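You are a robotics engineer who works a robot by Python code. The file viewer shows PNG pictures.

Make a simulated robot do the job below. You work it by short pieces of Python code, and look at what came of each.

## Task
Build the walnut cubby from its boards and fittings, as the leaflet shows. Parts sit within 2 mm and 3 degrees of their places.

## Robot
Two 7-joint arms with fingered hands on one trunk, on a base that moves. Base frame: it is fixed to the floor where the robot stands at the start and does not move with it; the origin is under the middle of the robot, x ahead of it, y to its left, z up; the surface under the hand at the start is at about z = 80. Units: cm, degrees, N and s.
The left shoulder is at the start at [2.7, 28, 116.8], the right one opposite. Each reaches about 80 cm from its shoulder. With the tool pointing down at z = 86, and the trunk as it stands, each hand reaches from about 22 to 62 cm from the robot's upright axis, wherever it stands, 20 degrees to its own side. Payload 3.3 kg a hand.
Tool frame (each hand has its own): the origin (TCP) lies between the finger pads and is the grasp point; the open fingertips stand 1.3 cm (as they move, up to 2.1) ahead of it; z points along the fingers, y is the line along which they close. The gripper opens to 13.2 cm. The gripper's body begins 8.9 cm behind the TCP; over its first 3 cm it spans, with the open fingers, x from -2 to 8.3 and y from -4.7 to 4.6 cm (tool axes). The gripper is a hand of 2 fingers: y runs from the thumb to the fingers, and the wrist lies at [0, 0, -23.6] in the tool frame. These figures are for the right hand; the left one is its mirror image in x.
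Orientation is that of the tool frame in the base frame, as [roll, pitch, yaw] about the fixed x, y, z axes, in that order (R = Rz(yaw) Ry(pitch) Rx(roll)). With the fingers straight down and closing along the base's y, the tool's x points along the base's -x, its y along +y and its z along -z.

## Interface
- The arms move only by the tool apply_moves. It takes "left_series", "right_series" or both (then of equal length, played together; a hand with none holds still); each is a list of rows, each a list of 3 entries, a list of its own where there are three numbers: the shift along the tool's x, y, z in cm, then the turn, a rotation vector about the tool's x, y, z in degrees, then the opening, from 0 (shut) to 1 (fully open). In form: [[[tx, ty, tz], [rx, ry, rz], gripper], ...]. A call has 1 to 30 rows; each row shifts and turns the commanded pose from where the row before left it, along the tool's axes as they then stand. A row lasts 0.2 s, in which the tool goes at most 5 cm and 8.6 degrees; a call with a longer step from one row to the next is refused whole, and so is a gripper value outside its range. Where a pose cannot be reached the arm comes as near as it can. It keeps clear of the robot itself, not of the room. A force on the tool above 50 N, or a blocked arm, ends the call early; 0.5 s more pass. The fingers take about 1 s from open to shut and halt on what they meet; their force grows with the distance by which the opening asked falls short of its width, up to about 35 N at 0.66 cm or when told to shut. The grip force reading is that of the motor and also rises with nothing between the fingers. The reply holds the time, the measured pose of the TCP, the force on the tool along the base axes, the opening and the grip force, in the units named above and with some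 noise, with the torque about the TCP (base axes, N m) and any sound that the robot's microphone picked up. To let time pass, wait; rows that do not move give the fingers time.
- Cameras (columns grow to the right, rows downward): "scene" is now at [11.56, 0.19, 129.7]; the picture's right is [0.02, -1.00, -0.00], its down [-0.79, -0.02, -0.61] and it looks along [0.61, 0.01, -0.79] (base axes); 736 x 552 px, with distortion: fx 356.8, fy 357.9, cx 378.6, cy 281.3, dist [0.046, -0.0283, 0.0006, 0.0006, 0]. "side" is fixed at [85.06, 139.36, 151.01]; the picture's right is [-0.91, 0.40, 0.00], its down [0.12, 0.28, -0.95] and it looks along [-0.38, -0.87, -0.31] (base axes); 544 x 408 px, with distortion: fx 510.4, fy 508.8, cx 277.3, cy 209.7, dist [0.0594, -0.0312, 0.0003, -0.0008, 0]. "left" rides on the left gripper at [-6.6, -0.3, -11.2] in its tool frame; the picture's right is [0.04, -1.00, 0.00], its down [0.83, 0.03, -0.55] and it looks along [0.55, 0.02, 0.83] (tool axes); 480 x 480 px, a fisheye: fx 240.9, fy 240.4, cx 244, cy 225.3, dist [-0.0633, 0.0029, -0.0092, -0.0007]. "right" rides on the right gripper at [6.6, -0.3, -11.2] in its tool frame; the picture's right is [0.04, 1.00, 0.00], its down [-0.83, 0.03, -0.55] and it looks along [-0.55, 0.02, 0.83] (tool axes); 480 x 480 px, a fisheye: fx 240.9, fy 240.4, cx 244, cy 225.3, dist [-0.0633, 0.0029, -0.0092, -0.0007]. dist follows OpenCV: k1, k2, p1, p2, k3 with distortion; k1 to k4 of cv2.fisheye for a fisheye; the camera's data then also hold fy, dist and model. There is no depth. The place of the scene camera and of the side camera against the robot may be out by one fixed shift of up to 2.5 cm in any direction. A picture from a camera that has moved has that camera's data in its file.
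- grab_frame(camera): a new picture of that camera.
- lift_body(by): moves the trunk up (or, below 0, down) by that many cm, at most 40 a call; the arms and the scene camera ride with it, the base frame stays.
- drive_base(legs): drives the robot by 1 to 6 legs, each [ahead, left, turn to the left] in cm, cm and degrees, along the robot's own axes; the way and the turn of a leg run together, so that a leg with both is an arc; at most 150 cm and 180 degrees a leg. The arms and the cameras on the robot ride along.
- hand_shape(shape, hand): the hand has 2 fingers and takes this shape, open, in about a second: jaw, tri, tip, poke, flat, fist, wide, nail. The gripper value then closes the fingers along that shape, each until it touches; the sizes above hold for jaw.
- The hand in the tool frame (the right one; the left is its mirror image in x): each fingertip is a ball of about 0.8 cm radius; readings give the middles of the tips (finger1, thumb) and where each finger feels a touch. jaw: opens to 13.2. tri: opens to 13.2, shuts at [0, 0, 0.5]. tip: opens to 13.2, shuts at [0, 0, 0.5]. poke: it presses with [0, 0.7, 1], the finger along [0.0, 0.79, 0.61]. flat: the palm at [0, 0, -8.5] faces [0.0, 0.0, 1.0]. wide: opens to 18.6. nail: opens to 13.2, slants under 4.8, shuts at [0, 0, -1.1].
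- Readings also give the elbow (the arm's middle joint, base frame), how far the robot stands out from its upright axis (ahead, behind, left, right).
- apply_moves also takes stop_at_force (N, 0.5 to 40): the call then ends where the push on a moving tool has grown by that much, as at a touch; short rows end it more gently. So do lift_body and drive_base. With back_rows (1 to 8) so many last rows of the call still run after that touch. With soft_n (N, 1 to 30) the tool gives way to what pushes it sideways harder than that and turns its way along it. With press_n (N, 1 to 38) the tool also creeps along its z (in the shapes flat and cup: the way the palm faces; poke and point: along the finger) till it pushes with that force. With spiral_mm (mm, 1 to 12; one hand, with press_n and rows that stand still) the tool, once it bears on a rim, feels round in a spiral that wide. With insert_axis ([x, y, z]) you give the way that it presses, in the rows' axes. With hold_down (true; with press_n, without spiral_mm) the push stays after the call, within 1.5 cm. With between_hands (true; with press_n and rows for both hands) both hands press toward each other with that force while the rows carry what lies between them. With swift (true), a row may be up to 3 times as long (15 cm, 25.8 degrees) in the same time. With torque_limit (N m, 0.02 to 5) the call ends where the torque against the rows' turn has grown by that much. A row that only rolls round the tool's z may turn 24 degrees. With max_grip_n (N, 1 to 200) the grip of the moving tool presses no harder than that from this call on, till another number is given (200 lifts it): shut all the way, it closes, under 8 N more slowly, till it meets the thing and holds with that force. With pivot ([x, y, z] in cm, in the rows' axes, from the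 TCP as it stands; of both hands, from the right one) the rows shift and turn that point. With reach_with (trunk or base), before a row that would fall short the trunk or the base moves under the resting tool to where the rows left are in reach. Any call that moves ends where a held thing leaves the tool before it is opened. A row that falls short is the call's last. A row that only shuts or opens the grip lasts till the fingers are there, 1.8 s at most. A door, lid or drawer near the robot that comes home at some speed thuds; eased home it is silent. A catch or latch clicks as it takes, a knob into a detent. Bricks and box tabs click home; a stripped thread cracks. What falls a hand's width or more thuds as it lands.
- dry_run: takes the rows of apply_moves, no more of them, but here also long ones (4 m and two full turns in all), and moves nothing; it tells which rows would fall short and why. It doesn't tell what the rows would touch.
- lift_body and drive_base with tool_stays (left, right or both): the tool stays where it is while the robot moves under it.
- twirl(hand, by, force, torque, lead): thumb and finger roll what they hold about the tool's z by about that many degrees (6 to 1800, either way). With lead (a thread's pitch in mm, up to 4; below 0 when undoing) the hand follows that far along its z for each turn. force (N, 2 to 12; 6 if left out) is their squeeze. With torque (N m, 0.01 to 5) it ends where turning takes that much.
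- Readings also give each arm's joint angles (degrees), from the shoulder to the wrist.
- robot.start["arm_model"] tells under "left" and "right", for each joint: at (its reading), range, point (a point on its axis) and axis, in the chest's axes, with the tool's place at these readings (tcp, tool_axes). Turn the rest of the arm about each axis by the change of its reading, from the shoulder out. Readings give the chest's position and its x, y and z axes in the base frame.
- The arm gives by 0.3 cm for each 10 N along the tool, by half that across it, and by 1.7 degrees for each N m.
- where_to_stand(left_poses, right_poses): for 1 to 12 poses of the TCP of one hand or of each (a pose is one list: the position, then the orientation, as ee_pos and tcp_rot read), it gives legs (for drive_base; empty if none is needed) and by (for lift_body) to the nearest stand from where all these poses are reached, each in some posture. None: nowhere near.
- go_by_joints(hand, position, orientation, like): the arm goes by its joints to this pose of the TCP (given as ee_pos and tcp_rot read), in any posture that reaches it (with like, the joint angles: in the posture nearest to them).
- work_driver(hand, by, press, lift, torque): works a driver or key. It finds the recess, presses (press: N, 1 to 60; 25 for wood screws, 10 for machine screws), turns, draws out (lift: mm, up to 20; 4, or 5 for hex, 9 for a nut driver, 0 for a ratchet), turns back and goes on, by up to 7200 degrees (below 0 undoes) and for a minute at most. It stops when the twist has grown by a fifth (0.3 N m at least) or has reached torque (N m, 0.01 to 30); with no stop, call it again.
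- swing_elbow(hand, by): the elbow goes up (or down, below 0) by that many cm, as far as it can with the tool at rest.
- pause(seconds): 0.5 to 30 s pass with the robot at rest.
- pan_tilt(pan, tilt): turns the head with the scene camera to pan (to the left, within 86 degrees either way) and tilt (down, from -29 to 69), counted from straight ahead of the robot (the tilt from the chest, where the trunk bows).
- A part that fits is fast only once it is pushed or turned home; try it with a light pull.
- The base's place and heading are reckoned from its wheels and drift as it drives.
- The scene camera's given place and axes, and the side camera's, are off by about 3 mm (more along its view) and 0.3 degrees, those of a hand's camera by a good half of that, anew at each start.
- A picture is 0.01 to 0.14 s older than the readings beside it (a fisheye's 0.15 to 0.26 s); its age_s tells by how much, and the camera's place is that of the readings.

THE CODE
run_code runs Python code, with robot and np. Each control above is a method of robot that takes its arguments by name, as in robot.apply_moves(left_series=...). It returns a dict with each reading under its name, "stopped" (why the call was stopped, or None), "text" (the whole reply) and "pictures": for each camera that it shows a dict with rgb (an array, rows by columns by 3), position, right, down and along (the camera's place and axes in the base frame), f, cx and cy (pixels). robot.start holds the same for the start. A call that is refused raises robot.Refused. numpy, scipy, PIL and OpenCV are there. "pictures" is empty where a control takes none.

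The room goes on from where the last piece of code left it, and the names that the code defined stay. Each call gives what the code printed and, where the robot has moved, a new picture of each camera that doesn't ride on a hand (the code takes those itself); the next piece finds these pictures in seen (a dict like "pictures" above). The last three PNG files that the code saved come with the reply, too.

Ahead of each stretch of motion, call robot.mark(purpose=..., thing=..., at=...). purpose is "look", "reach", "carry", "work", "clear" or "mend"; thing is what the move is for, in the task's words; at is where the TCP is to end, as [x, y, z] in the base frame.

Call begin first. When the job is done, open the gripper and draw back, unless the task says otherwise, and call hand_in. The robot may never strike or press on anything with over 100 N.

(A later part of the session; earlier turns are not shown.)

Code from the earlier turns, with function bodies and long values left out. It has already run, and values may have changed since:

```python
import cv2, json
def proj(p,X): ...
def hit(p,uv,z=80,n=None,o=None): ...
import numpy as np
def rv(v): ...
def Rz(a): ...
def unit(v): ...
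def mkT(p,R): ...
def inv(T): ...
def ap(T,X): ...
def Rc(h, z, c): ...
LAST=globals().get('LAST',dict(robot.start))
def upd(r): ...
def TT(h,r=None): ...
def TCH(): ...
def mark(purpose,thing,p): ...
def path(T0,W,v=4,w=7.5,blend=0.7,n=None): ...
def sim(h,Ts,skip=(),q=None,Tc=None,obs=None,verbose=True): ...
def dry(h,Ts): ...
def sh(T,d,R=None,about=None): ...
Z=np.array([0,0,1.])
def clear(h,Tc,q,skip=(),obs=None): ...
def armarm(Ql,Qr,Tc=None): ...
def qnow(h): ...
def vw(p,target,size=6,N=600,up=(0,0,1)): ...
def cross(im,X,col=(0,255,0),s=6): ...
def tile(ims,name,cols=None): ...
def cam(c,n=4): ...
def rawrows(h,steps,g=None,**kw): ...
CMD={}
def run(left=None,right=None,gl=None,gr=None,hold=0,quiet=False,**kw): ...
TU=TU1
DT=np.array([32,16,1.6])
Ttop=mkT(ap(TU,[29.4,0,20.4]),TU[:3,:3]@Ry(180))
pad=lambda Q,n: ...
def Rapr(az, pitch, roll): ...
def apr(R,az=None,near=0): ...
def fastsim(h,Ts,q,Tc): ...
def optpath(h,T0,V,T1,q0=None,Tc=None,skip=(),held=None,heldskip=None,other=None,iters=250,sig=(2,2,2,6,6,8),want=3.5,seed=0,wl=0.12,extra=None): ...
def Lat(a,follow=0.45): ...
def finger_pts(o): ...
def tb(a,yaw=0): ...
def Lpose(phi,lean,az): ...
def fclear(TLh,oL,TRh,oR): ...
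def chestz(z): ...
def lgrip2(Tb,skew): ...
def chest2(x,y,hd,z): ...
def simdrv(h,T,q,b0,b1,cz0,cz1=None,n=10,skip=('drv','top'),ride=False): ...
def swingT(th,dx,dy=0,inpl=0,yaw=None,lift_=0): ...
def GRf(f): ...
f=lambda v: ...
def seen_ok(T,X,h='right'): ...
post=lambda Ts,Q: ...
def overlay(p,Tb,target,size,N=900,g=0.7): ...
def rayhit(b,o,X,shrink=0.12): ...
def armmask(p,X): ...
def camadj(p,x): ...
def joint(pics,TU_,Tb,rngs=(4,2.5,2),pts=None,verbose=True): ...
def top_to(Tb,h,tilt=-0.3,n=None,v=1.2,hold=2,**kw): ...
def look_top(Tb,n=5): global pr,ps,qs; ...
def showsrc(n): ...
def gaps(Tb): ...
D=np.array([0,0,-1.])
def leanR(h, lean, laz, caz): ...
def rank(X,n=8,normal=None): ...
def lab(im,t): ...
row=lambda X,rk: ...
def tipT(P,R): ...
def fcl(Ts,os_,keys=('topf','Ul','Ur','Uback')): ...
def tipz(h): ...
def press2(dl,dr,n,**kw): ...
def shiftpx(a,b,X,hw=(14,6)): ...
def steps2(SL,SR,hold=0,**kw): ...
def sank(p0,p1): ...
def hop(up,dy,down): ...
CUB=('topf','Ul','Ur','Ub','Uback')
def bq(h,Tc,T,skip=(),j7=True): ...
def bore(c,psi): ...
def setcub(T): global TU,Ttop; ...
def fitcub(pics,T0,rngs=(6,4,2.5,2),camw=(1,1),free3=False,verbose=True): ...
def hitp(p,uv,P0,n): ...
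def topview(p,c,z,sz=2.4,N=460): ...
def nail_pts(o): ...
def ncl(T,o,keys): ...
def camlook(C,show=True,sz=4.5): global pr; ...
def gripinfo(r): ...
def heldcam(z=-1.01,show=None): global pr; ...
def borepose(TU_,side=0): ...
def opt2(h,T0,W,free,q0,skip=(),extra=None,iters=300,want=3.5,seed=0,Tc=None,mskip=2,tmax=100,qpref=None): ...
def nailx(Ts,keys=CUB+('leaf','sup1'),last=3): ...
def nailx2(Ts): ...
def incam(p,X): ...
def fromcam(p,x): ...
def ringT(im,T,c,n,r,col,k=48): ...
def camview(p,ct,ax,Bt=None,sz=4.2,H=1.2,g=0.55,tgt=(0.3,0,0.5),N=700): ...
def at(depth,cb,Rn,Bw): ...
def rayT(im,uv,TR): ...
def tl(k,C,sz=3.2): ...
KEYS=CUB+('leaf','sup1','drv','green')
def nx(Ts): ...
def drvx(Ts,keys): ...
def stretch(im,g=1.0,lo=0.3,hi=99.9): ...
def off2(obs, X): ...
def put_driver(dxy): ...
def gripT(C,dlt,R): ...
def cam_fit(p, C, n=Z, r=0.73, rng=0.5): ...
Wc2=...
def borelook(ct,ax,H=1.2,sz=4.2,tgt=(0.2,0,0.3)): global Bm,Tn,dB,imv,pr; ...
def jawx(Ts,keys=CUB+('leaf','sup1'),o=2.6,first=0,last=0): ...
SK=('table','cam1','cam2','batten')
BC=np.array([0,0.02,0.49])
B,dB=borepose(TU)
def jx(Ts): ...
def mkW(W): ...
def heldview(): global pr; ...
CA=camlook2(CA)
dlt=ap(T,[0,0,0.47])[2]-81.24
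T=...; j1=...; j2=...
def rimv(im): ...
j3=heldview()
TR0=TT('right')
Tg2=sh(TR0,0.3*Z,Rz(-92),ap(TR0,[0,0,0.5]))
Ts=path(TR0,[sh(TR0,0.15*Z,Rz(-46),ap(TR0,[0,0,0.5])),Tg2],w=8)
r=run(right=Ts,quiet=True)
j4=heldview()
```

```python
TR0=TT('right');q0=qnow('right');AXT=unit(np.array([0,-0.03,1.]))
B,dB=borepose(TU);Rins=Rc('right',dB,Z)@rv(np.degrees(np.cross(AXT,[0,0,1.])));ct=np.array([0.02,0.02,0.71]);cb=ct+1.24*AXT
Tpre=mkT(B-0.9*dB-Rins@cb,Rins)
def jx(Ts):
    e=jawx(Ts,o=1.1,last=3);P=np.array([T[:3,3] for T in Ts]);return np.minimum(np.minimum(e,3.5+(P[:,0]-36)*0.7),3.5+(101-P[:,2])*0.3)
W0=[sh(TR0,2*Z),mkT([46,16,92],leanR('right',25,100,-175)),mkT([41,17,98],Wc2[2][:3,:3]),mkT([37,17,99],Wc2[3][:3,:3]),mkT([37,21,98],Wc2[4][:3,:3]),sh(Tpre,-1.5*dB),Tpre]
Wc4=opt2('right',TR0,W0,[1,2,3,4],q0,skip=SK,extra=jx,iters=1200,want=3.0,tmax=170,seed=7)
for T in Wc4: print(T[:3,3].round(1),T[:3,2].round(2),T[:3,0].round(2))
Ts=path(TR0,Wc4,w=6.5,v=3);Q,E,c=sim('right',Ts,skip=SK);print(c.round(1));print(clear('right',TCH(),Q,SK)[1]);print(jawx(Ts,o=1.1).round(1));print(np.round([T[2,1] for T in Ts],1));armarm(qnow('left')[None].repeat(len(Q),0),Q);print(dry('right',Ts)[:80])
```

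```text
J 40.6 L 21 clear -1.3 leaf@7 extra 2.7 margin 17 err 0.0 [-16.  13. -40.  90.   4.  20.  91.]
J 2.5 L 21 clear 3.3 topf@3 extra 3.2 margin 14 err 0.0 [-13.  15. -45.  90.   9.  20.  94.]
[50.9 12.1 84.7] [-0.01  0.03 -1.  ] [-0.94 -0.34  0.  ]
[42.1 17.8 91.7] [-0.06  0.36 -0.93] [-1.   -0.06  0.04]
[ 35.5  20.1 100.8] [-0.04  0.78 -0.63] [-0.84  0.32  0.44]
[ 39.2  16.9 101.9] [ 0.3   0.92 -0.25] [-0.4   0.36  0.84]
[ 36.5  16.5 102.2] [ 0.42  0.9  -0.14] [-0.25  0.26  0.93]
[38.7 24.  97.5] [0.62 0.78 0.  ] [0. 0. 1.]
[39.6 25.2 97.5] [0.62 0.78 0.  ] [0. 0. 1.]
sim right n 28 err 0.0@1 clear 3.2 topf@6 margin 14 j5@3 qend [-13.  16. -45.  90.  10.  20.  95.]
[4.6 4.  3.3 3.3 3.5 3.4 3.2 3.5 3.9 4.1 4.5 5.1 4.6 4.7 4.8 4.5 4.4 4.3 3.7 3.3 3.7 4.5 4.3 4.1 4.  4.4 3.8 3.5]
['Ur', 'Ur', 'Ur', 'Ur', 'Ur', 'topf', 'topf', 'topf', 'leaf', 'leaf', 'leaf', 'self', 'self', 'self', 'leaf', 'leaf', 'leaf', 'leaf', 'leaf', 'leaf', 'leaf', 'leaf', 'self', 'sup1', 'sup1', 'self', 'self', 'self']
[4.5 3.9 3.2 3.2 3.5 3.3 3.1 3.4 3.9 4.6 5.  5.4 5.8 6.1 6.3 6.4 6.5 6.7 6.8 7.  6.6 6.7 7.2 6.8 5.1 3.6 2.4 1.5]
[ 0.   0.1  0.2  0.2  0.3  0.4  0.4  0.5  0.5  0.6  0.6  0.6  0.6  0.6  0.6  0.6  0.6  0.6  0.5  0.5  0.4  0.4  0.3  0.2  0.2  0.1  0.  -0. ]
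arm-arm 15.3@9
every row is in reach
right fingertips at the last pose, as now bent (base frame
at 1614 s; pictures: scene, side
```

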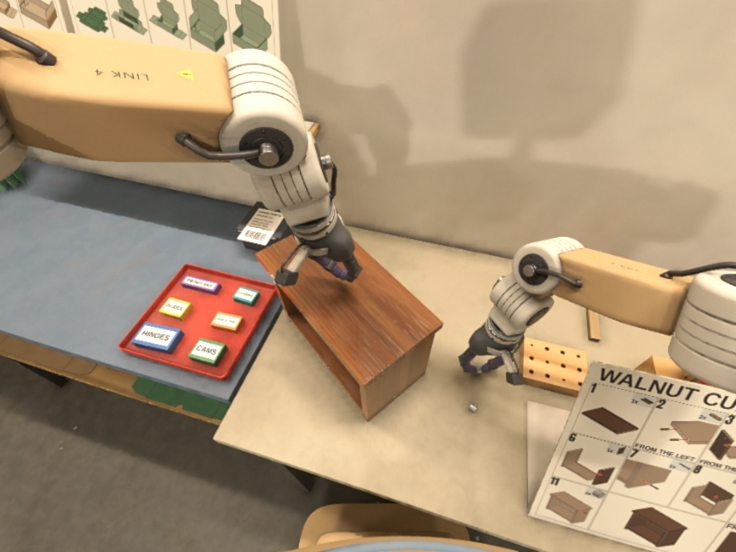

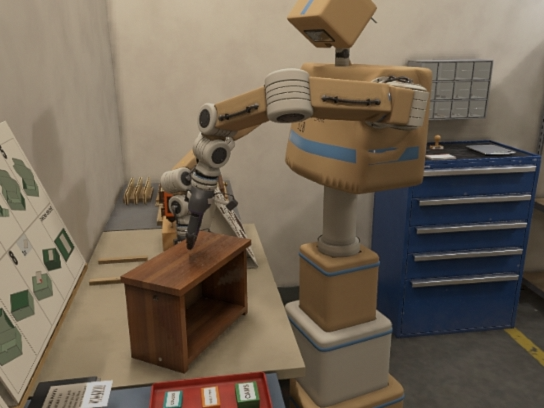

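```python
import time, inspect
import dis
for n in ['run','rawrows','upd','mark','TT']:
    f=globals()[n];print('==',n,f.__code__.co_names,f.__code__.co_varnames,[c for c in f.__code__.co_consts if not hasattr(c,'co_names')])
out=[]
for i in dis.get_instructions(run): 
    if i.opname not in('RESUME','PUSH_NULL','PRECALL','CACHE','POP_TOP'): out.append(i.opname.replace('LOAD_','L').replace('STORE_','S')[:12]+':'+str(i.argrepr))
print(' '.join(out))
print(np.round(TT('right'),3)); print(np.round(TR0,3)); print(np.round(TT('left'),2), tipz('left'))
for T in Ts: print(np.round(T[:3,3],1),np.round(T[:3,2],2),np.round(T[:3,0],2))
```

```text
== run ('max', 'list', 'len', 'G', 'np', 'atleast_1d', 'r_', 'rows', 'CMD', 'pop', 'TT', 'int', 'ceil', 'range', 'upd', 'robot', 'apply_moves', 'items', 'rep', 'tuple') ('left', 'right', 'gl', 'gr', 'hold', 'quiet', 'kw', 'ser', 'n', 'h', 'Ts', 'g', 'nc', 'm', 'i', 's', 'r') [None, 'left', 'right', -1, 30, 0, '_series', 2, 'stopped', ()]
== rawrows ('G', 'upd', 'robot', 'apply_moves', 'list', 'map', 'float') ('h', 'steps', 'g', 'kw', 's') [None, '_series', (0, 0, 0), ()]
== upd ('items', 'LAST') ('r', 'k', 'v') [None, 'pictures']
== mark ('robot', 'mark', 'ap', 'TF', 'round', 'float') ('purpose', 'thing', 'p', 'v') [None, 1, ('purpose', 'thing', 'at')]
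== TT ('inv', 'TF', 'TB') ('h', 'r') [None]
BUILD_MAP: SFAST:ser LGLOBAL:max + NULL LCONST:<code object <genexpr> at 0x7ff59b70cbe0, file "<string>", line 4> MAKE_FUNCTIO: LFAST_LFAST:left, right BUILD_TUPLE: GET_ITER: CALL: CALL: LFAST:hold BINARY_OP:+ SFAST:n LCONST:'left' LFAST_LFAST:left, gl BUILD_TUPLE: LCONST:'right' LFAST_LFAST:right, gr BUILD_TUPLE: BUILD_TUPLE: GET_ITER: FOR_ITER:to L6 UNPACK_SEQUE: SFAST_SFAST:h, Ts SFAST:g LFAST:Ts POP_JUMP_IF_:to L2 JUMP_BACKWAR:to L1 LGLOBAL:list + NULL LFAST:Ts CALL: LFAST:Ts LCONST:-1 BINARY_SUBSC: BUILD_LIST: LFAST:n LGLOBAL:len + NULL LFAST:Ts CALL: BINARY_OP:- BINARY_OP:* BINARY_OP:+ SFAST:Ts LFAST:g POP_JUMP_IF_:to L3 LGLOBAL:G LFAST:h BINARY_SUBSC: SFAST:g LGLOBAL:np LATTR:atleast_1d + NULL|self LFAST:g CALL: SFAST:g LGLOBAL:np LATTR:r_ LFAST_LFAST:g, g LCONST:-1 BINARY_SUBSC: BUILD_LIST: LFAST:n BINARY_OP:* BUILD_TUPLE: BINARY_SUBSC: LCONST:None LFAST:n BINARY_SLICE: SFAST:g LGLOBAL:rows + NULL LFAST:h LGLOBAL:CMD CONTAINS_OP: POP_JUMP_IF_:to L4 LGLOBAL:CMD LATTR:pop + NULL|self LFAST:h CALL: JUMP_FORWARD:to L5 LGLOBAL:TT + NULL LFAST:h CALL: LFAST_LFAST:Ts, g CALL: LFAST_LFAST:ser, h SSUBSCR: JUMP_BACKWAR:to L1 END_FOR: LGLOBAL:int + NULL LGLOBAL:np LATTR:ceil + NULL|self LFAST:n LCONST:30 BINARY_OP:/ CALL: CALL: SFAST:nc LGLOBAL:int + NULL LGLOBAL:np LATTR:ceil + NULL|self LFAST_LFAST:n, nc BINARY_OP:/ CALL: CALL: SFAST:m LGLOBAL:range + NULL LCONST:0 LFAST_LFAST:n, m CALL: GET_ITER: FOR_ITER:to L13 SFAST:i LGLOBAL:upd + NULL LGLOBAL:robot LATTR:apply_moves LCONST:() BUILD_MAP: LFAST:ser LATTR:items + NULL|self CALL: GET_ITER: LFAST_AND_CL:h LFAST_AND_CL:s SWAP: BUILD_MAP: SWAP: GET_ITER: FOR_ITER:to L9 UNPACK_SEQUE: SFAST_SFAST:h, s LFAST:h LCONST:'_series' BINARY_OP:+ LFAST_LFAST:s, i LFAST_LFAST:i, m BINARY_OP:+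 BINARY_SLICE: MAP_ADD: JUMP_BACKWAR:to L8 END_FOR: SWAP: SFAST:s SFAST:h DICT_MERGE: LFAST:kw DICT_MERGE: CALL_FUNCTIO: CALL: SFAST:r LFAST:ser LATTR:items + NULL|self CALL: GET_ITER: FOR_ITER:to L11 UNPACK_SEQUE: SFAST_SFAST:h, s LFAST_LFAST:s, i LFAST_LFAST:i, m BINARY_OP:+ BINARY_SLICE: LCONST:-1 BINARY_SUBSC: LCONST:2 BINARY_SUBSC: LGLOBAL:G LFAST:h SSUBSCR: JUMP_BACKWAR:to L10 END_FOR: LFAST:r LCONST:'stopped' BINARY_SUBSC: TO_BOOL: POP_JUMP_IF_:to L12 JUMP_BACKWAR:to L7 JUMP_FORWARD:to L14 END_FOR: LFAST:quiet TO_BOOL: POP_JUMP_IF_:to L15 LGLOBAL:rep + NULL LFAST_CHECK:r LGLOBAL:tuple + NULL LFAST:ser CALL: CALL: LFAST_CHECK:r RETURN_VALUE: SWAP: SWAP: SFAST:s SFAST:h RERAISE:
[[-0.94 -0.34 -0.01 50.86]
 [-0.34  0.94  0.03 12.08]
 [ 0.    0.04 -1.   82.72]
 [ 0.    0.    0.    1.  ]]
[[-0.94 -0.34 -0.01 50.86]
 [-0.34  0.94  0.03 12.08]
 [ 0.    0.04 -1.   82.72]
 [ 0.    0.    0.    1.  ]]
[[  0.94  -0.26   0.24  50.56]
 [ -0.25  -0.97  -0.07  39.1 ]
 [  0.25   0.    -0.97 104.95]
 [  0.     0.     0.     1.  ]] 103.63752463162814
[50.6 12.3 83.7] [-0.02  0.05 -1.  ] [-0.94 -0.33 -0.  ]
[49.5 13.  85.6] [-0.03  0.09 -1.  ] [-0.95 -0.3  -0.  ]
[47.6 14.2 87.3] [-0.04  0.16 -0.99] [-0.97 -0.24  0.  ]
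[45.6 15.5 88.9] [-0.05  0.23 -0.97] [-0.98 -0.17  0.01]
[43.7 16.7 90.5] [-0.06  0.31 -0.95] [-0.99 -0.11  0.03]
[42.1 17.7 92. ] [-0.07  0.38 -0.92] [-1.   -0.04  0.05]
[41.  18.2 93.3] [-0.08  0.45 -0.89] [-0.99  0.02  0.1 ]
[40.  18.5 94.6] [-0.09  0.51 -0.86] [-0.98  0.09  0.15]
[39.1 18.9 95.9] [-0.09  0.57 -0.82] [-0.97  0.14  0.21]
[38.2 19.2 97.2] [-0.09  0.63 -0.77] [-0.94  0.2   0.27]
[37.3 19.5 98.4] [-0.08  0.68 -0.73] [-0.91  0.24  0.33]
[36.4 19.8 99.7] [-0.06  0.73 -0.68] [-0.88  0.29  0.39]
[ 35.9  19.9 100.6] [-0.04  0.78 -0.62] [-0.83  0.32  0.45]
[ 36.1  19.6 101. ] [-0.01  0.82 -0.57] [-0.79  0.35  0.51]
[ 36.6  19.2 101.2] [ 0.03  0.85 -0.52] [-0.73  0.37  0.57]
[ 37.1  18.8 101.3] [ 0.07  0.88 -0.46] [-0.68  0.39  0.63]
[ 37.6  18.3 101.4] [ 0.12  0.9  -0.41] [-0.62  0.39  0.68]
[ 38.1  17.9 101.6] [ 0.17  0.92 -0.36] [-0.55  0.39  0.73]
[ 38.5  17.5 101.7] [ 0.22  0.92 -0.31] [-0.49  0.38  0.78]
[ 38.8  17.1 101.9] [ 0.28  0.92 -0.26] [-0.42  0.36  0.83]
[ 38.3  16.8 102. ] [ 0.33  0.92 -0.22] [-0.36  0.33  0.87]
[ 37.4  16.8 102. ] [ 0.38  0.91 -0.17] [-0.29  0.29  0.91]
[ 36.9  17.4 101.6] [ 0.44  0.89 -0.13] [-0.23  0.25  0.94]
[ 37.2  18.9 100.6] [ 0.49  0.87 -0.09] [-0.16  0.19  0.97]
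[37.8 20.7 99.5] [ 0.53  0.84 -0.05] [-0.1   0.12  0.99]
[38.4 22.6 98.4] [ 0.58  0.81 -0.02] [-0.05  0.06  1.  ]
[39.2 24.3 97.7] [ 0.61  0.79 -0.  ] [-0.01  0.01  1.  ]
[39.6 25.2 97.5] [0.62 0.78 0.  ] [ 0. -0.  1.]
at 1614 s; pictures: none, as the robot has not moved
```

```python
mark('carry','cam lock',Tpre[:3,3])
r=run(right=Ts[:14],gr=0.0,max_grip_n=2)
gripinfo(r)
i1=heldview();tile([i1],'a.png')
```

```text
t 1618.4 stopped: None chest z 137.56 {'right_touch': [[0.02, 0.72, 0.83], [-0.01, -0.69, 0.69]]}
  right p [ 36.15  19.64 101.  ] z [-0.009, 0.816, -0.578] y [0.617, 0.459, 0.639] F [-0.6 -0.2 -0.2] M [0.   0.03 0.  ] open 0.7 gf 1.7 tips [[0.01, 1.21, 0.47], [-0.04, -1.32, 0.53]] q [23, 48, -54, 122, -40, -14, 84]
p [ 36.15  19.64 101.  ] F [-0.6 -0.2 -0.2] None touch [[0.02, 0.72, 0.83], [-0.01, -0.69, 0.69]] tips [[0.01, 1.21, 0.47], [-0.04, -1.32, 0.53]] open 0.7 gf 1.7
   t 1618.4 top centre at z=0.6: [ 0.16 -0.03  0.6 ]
at 1618 s; pictures: scene, side, a.png
```

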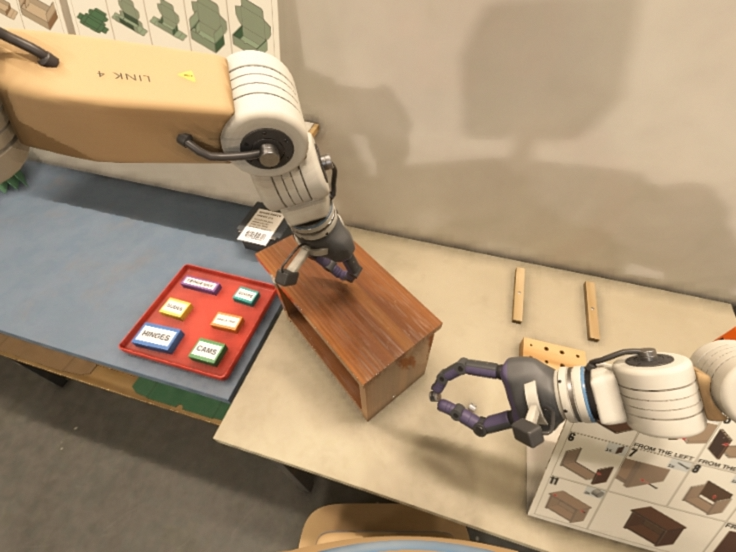

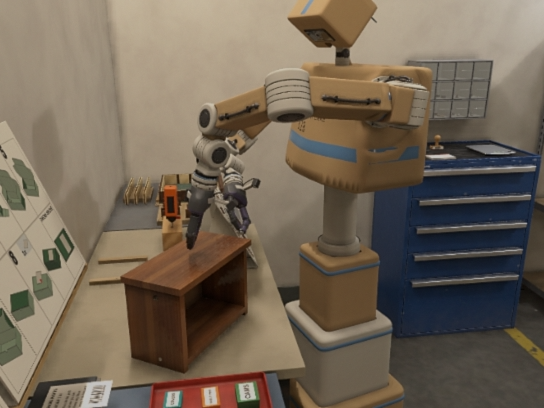

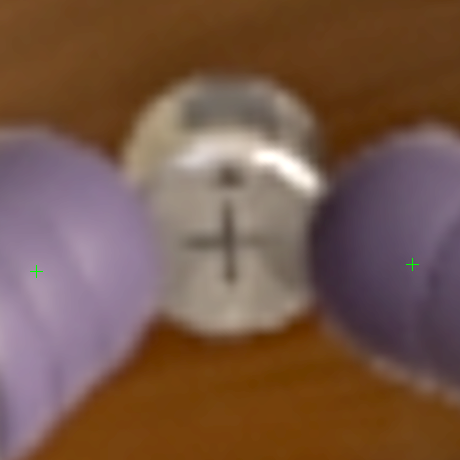

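```python
pr=cam('right',10);TR=pr['TR']
imv=vw(pr,ap(TR,[0,0,1.0]),3.2,690,up=TR[:3,0]);a=stretch(imv,0.75);b=dict(a,rgb=a['rgb'].copy())
ringT(b,TR,ct,unit(AXT),0.735,(255,0,255));ringT(b,TR,np.asarray(ct)+1.24*unit(AXT),unit(AXT),0.735,(0,255,255));cross(b,ap(TR,ct),(255,0,255))
tile([a,b],'a.png')
print(LAST['clock'],LAST['right_fingertips'],LAST['right_opening'])
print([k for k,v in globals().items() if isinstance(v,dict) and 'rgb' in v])
```

```text
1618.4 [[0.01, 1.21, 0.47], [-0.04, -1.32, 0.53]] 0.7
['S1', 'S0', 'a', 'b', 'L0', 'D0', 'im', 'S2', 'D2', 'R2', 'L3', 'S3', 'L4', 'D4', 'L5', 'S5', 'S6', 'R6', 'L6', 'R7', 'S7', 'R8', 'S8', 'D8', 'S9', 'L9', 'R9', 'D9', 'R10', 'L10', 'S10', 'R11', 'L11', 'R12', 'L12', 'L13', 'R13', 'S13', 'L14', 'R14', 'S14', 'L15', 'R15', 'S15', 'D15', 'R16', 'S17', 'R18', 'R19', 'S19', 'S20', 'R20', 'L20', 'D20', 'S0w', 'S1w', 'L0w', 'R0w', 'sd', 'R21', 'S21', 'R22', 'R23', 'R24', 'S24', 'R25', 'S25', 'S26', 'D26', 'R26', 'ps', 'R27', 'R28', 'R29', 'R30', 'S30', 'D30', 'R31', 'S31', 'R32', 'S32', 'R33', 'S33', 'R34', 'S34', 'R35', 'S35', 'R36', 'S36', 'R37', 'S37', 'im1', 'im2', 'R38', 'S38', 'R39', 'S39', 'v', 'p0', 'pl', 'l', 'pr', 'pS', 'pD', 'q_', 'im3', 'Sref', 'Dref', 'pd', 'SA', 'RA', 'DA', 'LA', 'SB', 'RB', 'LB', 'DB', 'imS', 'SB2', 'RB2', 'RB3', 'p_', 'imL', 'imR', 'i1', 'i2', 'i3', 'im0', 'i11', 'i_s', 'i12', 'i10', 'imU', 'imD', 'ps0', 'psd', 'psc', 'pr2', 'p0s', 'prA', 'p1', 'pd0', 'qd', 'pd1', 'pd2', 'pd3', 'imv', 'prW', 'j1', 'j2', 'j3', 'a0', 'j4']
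at 1618 s; pictures: a.png
```

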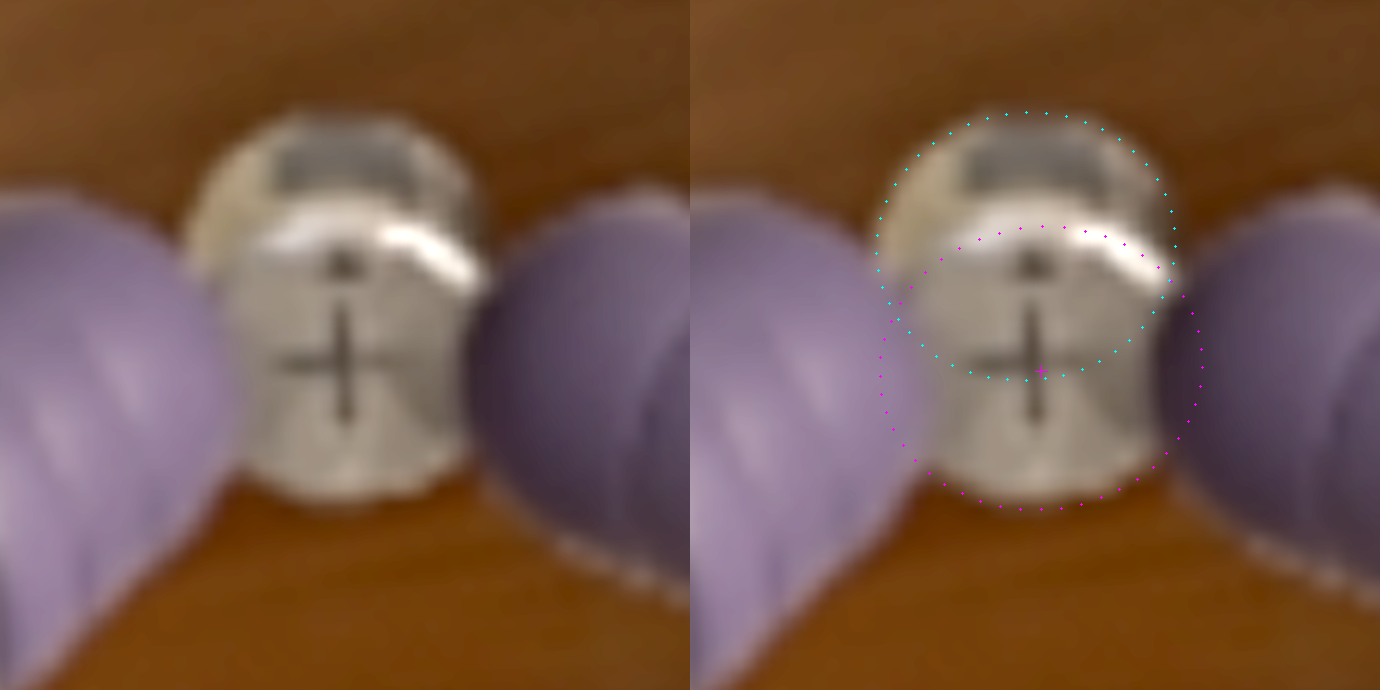

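```python
def rs(im,N=345):
    import cv2
    return dict(im,rgb=cv2.resize(im['rgb'],(N,N),interpolation=cv2.INTER_AREA))
print([(n,globals()[n]['rgb'].shape) for n in ['j1','j2','j3','j4','a0','i2','i3','i1']])
tile([rs(globals()[n]) for n in ['j1','j2','j3','j4','a0','i2','i3','i1']],'a.png',cols=4)
```

```text
[('j1', (460, 460, 3)), ('j2', (460, 460, 3)), ('j3', (460, 460, 3)), ('j4', (460, 460, 3)), ('a0', (700, 700, 3)), ('i2', (700, 700, 3)), ('i3', (750, 750, 3)), ('i1', (460, 460, 3))]
at 1618 s; pictures: a.png
```

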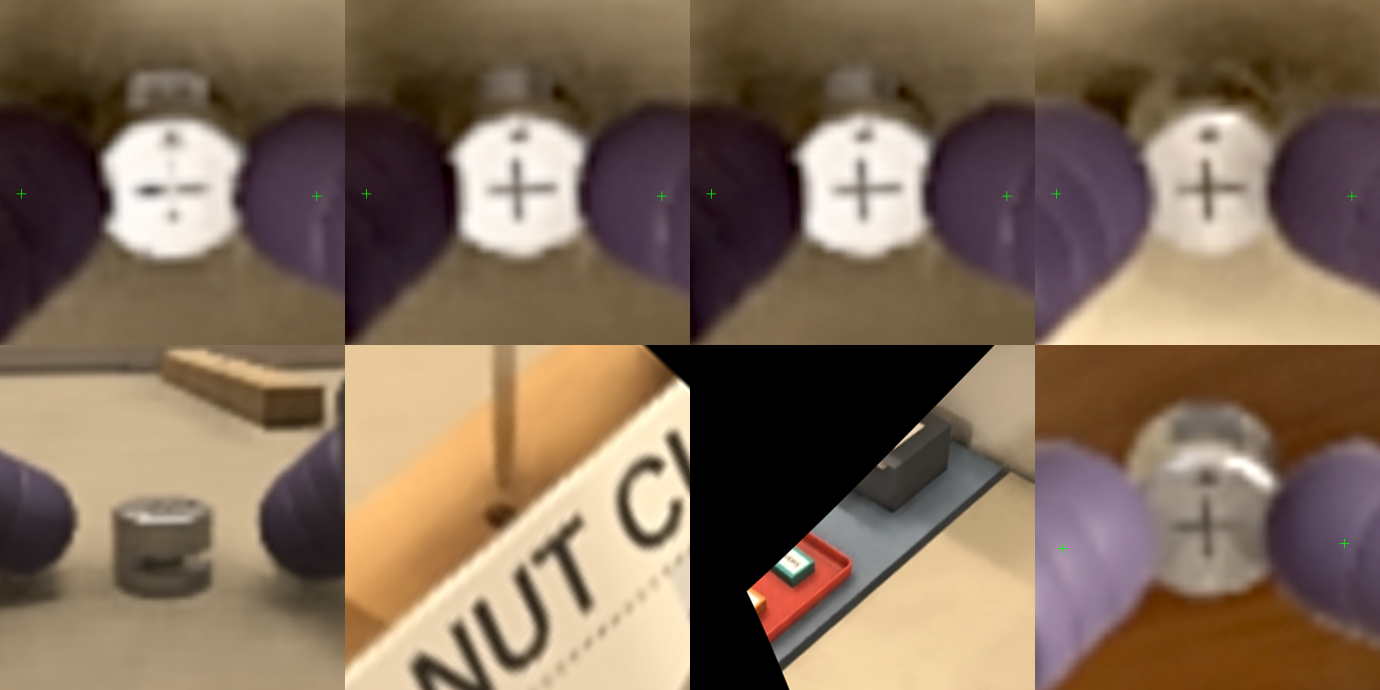

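```python
CMD['right']=Ts[13]
r=run(right=Ts[14:18],gr=0.0,quiet=True)
gripinfo(r)
i2=heldview();tile([i1,i2],'a.png')
```

```text
p [ 38.18  17.74 101.63] F [-0.1  0.1 -0.2] stopped in row 4 (right hand): the held thing left the tool; the commanded pose is now the measured one touch None tips [[0.0, 0.65, 0.66], [0.04, -0.67, 0.47]] open 0.02 gf 1.8
   t 1619.9 top centre at z=0.6: [ 0.08 -0.56  0.6 ]
at 1620 s; pictures: scene, side, a.png
```

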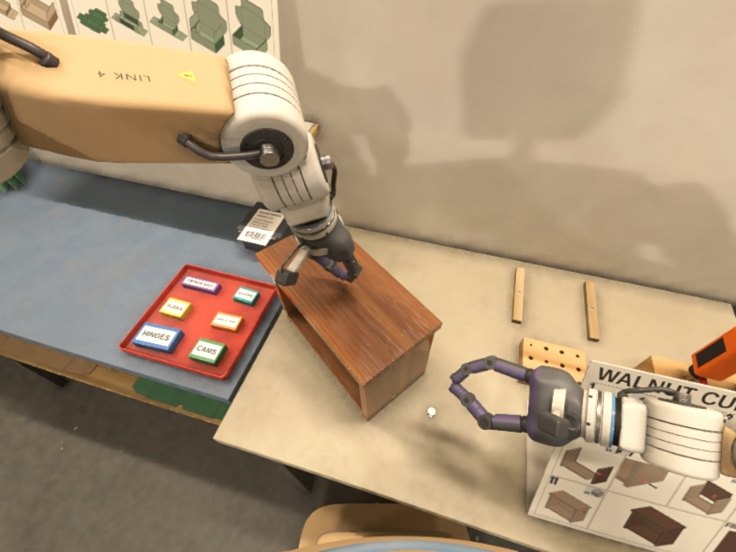

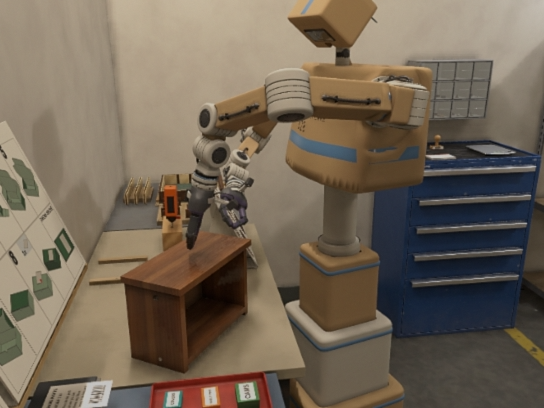

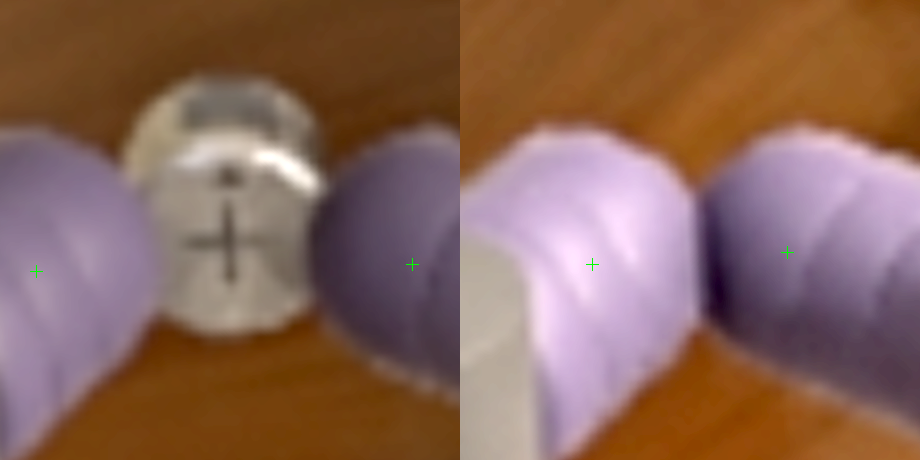

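```python
pS=cam('scene',10);pr=cam('right',8);pl=cam('left',6)
A0=hit(pS,(431,411.5),81.0);print('A',A0.round(2),'B px',proj(pS,np.array([43.4,12.2,80.7])), 'A in right',proj(pr,A0))
print(LAST.get('heard'))
tile([stretch(vw(pS,A0,6,460,up=(1,0,0)),0.8),stretch(vw(pS,np.array([43.4,12.2,80.7]),10,460,up=(1,0,0)),0.8),stretch(vw(pr,A0,6,460),0.8),pr,pl],'a.png',cols=3)
print(Ttop.round(2),DT)
print(LAST['left_joints'] if 'left_joints' in LAST else [k for k in LAST])
```

```text
A [40.55 19.78 81.  ] B px [472.42 407.57] A in right [165.34 272.81]
thud
Traceback (most recent call last):
  File "code602", line 4, in <module>
    tile([stretch(vw(pS,A0,6,460,up=(1,0,0)),0.8),stretch(vw(pS,np.array([43.4,12.2,80.7]),10,460,up=(1,0,0)),0.8),stretch(vw(pr,A0,6,460),0.8),pr,pl],'a.png',cols=3)
    ~~~~^^^^^^^^^^^^^^^^^^^^^^^^^^^^^^^^^^^^^^^^^^^^^^^^^^^^^^^^^^^^^^^^^^^^^^^^^^^^^^^^^^^^^^^^^^^^^^^^^^^^^^^^^^^^^^^^^^^^^^^^^^^^^^^^^^^^^^^^^^^^^^^^^^^^^^^^^^^^^^
ValueError: all the input array dimensions except for the concatenation axis must match exactly, but along dimension 0, the array at index 0 has size 480 and the array at index 2 has size 460
at 1620 s; pictures: none, as the robot has not moved
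```

```python
tile([stretch(vw(pS,A0,6,480,up=(1,0,0)),0.8),stretch(vw(pr,A0,6,480),0.8),pr,pl],'a.png',cols=2)
print(Ttop.round(2),DT)
print([k for k in LAST])
```

```text
[[ -0.6   -0.8    0.    66.68]
 [ -0.8    0.6    0.    47.24]
 [ -0.     0.    -1.   101.6 ]
 [  0.     0.     0.     1.  ]] [32.  16.   1.6]
['stopped', 'text', 'clock', 'left_ee_pos', 'left_tcp_rot', 'left_wrist_force', 'left_ft_torque', 'left_opening', 'left_grip_force', 'left_shape', 'left_fingertips', 'left_joint angles', 'left_elbow', 'right_ee_pos', 'right_tcp_rot', 'right_wrist_force', 'right_ft_torque', 'right_opening', 'right_grip_force', 'right_shape', 'right_fingertips', 'right_joint angles', 'right_elbow', 'trunk travel left (down, up)', 'robot x, y, heading', 'stands out', 'chest position', 'chest axes', 'head pan, tilt', 'pictures', 'arm_model', "left joints allow a turn about the tool's z of", 'left_touch', 'stopped in row 8 (left hand)', 'left_mean force', 'right_mean force', "right joints allow a turn about the tool's z of", 'right_touch', 'stopped in row 16 (right hand)', 'stopped in row 9 (left hand)', 'heard', 'stopped in row 7 (right hand)', 'stopped in row 17 (right hand)', 'stopped in row 12 (right hand)', 'stopped in row 7 (left hand)', 'the left tool went since the first touch', 'stopped in row 3 (left hand)', 'stopped in row 6 (left hand)', 'turned', 'stopped in row 4 (right hand)', 'stopped in row 6 (right hand)', 'stopped in row 5 (right hand)', 'cut short', 'stopped in row 9 (right hand)', 'stopped in row 23 (right hand)', 'stopped in row 21 (right hand)', 'stopped in row 10 (right hand)', 'stopped in row 13 (right hand)', 'stopped in row 5 (left hand)', 'stopped in row 12 (left hand)', 'stopped in row 24 (right hand)', 'stopped in row 26 (right hand)', 'stopped in row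 27 (right hand)', 'stopped in row 8 (right hand)', 'stopped in row 3 (right hand)', 'stopped in row 19 (right hand)', 'stopped in row 14 (right hand)']
at 1620 s; pictures: a.png
```

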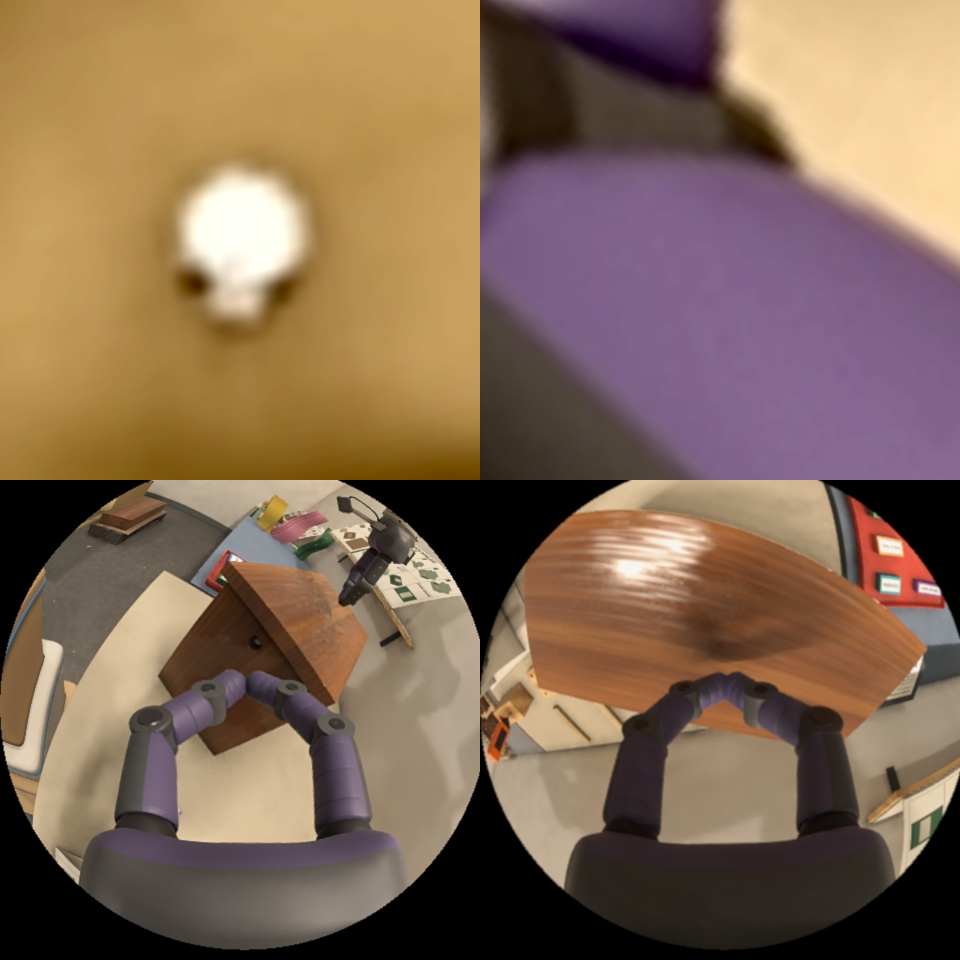

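```python
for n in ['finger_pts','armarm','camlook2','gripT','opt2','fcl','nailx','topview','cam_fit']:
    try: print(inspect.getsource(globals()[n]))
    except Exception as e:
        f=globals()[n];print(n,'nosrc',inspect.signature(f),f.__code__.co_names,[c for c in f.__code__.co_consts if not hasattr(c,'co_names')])
for o in (0,2.6,8,13.2):
    P,rr=finger_pts(o);print(o,np.c_[P,rr][:len(P)//2].round(2).tolist())
print(BC,KEYS,SK,CUB)
print(borepose(TU,0))
```

```text
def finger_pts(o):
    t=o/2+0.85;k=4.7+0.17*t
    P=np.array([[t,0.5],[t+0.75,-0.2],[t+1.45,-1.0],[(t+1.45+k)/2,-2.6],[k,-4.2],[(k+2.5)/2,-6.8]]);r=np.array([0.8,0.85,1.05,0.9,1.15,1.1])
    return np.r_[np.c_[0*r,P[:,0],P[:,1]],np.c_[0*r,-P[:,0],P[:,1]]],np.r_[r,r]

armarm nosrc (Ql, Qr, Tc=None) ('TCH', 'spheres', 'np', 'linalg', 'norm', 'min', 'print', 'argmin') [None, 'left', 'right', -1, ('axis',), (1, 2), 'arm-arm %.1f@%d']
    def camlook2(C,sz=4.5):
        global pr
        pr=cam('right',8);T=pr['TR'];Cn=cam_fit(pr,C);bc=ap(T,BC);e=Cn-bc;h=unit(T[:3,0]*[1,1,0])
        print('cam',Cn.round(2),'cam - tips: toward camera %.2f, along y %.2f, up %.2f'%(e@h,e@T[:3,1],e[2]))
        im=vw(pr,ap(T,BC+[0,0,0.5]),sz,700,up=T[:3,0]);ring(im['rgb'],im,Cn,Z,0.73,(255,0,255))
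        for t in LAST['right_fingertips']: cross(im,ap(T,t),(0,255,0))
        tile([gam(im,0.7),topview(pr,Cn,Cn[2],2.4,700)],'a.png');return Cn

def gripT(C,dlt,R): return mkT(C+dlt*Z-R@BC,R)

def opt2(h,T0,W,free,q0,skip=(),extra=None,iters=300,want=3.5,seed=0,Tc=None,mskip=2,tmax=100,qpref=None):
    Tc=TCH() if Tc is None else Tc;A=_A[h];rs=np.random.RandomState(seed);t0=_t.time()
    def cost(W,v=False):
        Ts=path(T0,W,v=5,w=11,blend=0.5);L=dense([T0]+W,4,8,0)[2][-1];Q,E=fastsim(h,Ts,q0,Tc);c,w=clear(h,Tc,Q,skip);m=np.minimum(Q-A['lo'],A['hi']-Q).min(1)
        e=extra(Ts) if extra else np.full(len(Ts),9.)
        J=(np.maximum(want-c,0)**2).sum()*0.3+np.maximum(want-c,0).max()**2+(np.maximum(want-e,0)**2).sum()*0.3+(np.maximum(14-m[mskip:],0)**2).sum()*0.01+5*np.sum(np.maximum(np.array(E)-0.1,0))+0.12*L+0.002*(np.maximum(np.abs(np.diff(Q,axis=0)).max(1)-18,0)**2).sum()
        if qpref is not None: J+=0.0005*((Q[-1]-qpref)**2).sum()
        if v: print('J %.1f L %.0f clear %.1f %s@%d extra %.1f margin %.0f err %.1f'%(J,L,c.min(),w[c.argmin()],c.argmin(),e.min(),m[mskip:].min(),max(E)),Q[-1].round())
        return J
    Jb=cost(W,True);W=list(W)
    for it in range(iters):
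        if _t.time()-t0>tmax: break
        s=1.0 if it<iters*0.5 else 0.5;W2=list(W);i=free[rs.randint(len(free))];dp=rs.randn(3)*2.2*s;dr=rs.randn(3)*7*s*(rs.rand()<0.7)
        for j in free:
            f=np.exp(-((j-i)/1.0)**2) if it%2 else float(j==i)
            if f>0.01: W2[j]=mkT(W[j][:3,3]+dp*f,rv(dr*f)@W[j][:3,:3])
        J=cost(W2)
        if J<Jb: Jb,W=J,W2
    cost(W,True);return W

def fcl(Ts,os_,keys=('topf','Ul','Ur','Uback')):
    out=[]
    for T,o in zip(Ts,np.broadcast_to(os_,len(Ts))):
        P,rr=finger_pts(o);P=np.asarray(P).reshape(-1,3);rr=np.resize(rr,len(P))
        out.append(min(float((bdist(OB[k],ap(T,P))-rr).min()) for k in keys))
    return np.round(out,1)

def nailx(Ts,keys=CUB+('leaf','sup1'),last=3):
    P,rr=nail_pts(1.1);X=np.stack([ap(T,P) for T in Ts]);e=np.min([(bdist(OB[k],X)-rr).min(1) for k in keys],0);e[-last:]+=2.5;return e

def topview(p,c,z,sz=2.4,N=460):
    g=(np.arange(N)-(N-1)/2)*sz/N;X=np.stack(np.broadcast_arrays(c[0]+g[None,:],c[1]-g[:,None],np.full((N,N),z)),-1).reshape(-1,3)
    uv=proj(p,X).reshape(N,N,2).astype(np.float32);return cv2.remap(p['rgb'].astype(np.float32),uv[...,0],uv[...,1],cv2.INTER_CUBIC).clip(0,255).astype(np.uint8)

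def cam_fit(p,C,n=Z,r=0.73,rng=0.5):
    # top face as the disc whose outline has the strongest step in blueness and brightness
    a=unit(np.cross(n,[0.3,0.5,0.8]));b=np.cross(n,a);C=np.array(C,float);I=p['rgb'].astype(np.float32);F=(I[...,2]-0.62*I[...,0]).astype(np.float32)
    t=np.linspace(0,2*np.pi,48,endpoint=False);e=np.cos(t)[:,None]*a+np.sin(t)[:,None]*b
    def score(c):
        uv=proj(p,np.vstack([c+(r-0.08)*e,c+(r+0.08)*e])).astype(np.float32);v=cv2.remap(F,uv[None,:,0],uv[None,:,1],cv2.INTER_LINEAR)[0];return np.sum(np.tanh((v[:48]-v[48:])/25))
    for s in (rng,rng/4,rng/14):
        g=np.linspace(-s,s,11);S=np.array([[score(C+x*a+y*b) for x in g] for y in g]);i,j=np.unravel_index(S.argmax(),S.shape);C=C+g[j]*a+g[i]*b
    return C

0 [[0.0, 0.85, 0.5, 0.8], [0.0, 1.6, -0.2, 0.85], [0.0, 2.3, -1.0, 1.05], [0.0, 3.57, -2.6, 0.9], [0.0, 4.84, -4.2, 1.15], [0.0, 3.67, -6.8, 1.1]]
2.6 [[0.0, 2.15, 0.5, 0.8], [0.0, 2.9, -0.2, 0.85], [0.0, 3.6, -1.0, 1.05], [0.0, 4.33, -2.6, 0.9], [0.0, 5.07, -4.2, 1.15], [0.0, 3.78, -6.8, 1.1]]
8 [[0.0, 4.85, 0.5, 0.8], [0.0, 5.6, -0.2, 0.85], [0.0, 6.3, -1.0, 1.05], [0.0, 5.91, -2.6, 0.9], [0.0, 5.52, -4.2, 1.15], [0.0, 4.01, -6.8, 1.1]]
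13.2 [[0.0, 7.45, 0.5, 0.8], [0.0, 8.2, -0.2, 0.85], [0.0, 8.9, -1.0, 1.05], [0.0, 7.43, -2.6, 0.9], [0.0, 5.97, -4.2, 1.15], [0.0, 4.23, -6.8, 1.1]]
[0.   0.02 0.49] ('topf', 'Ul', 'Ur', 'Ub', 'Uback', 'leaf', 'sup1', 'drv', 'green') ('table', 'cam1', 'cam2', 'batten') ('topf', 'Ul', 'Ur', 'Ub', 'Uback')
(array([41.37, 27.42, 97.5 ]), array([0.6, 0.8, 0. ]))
at 1620 s; pictures: none, as the robot has not moved
```

```python
def fplane(rgb,p,T,N=460,sz=23):
    g=(np.arange(N)-(N-1)/2)*sz/N;X=np.stack(np.broadcast_arrays(np.zeros((N,N)),g[None,:],-4-g[:,None]),-1).reshape(-1,3)
    uv=proj(p,ap(T,X)).reshape(N,N,2).astype(np.float32);o=cv2.remap(rgb,uv[...,0],uv[...,1],cv2.INTER_CUBIC)
    o=(255*(o/255.)**0.6).astype(np.uint8)
    for y in range(-10,11,2):
        for z in range(-14,7,2): cv2.circle(o,(int(N/2+y*N/sz),int(N/2-(z+4)*N/sz)),2 if (y==0 or z==0) else 1,(0,255,0),-1)
    return o
TRn=TT('right');ims=[]
for n in ['pr','R2','R6','R10','R16','R22','R28','R33','prW']:
    q=globals()[n]
    if q['rgb'].shape[0]==480: o=fplane(q['rgb'],pr,TRn);cv2.putText(o,n,(5,20),0,0.7,(255,255,0),2);ims.append(o)
tile(ims,'a.png',cols=3)
```

```text
at 1620 s; pictures: a.png
```

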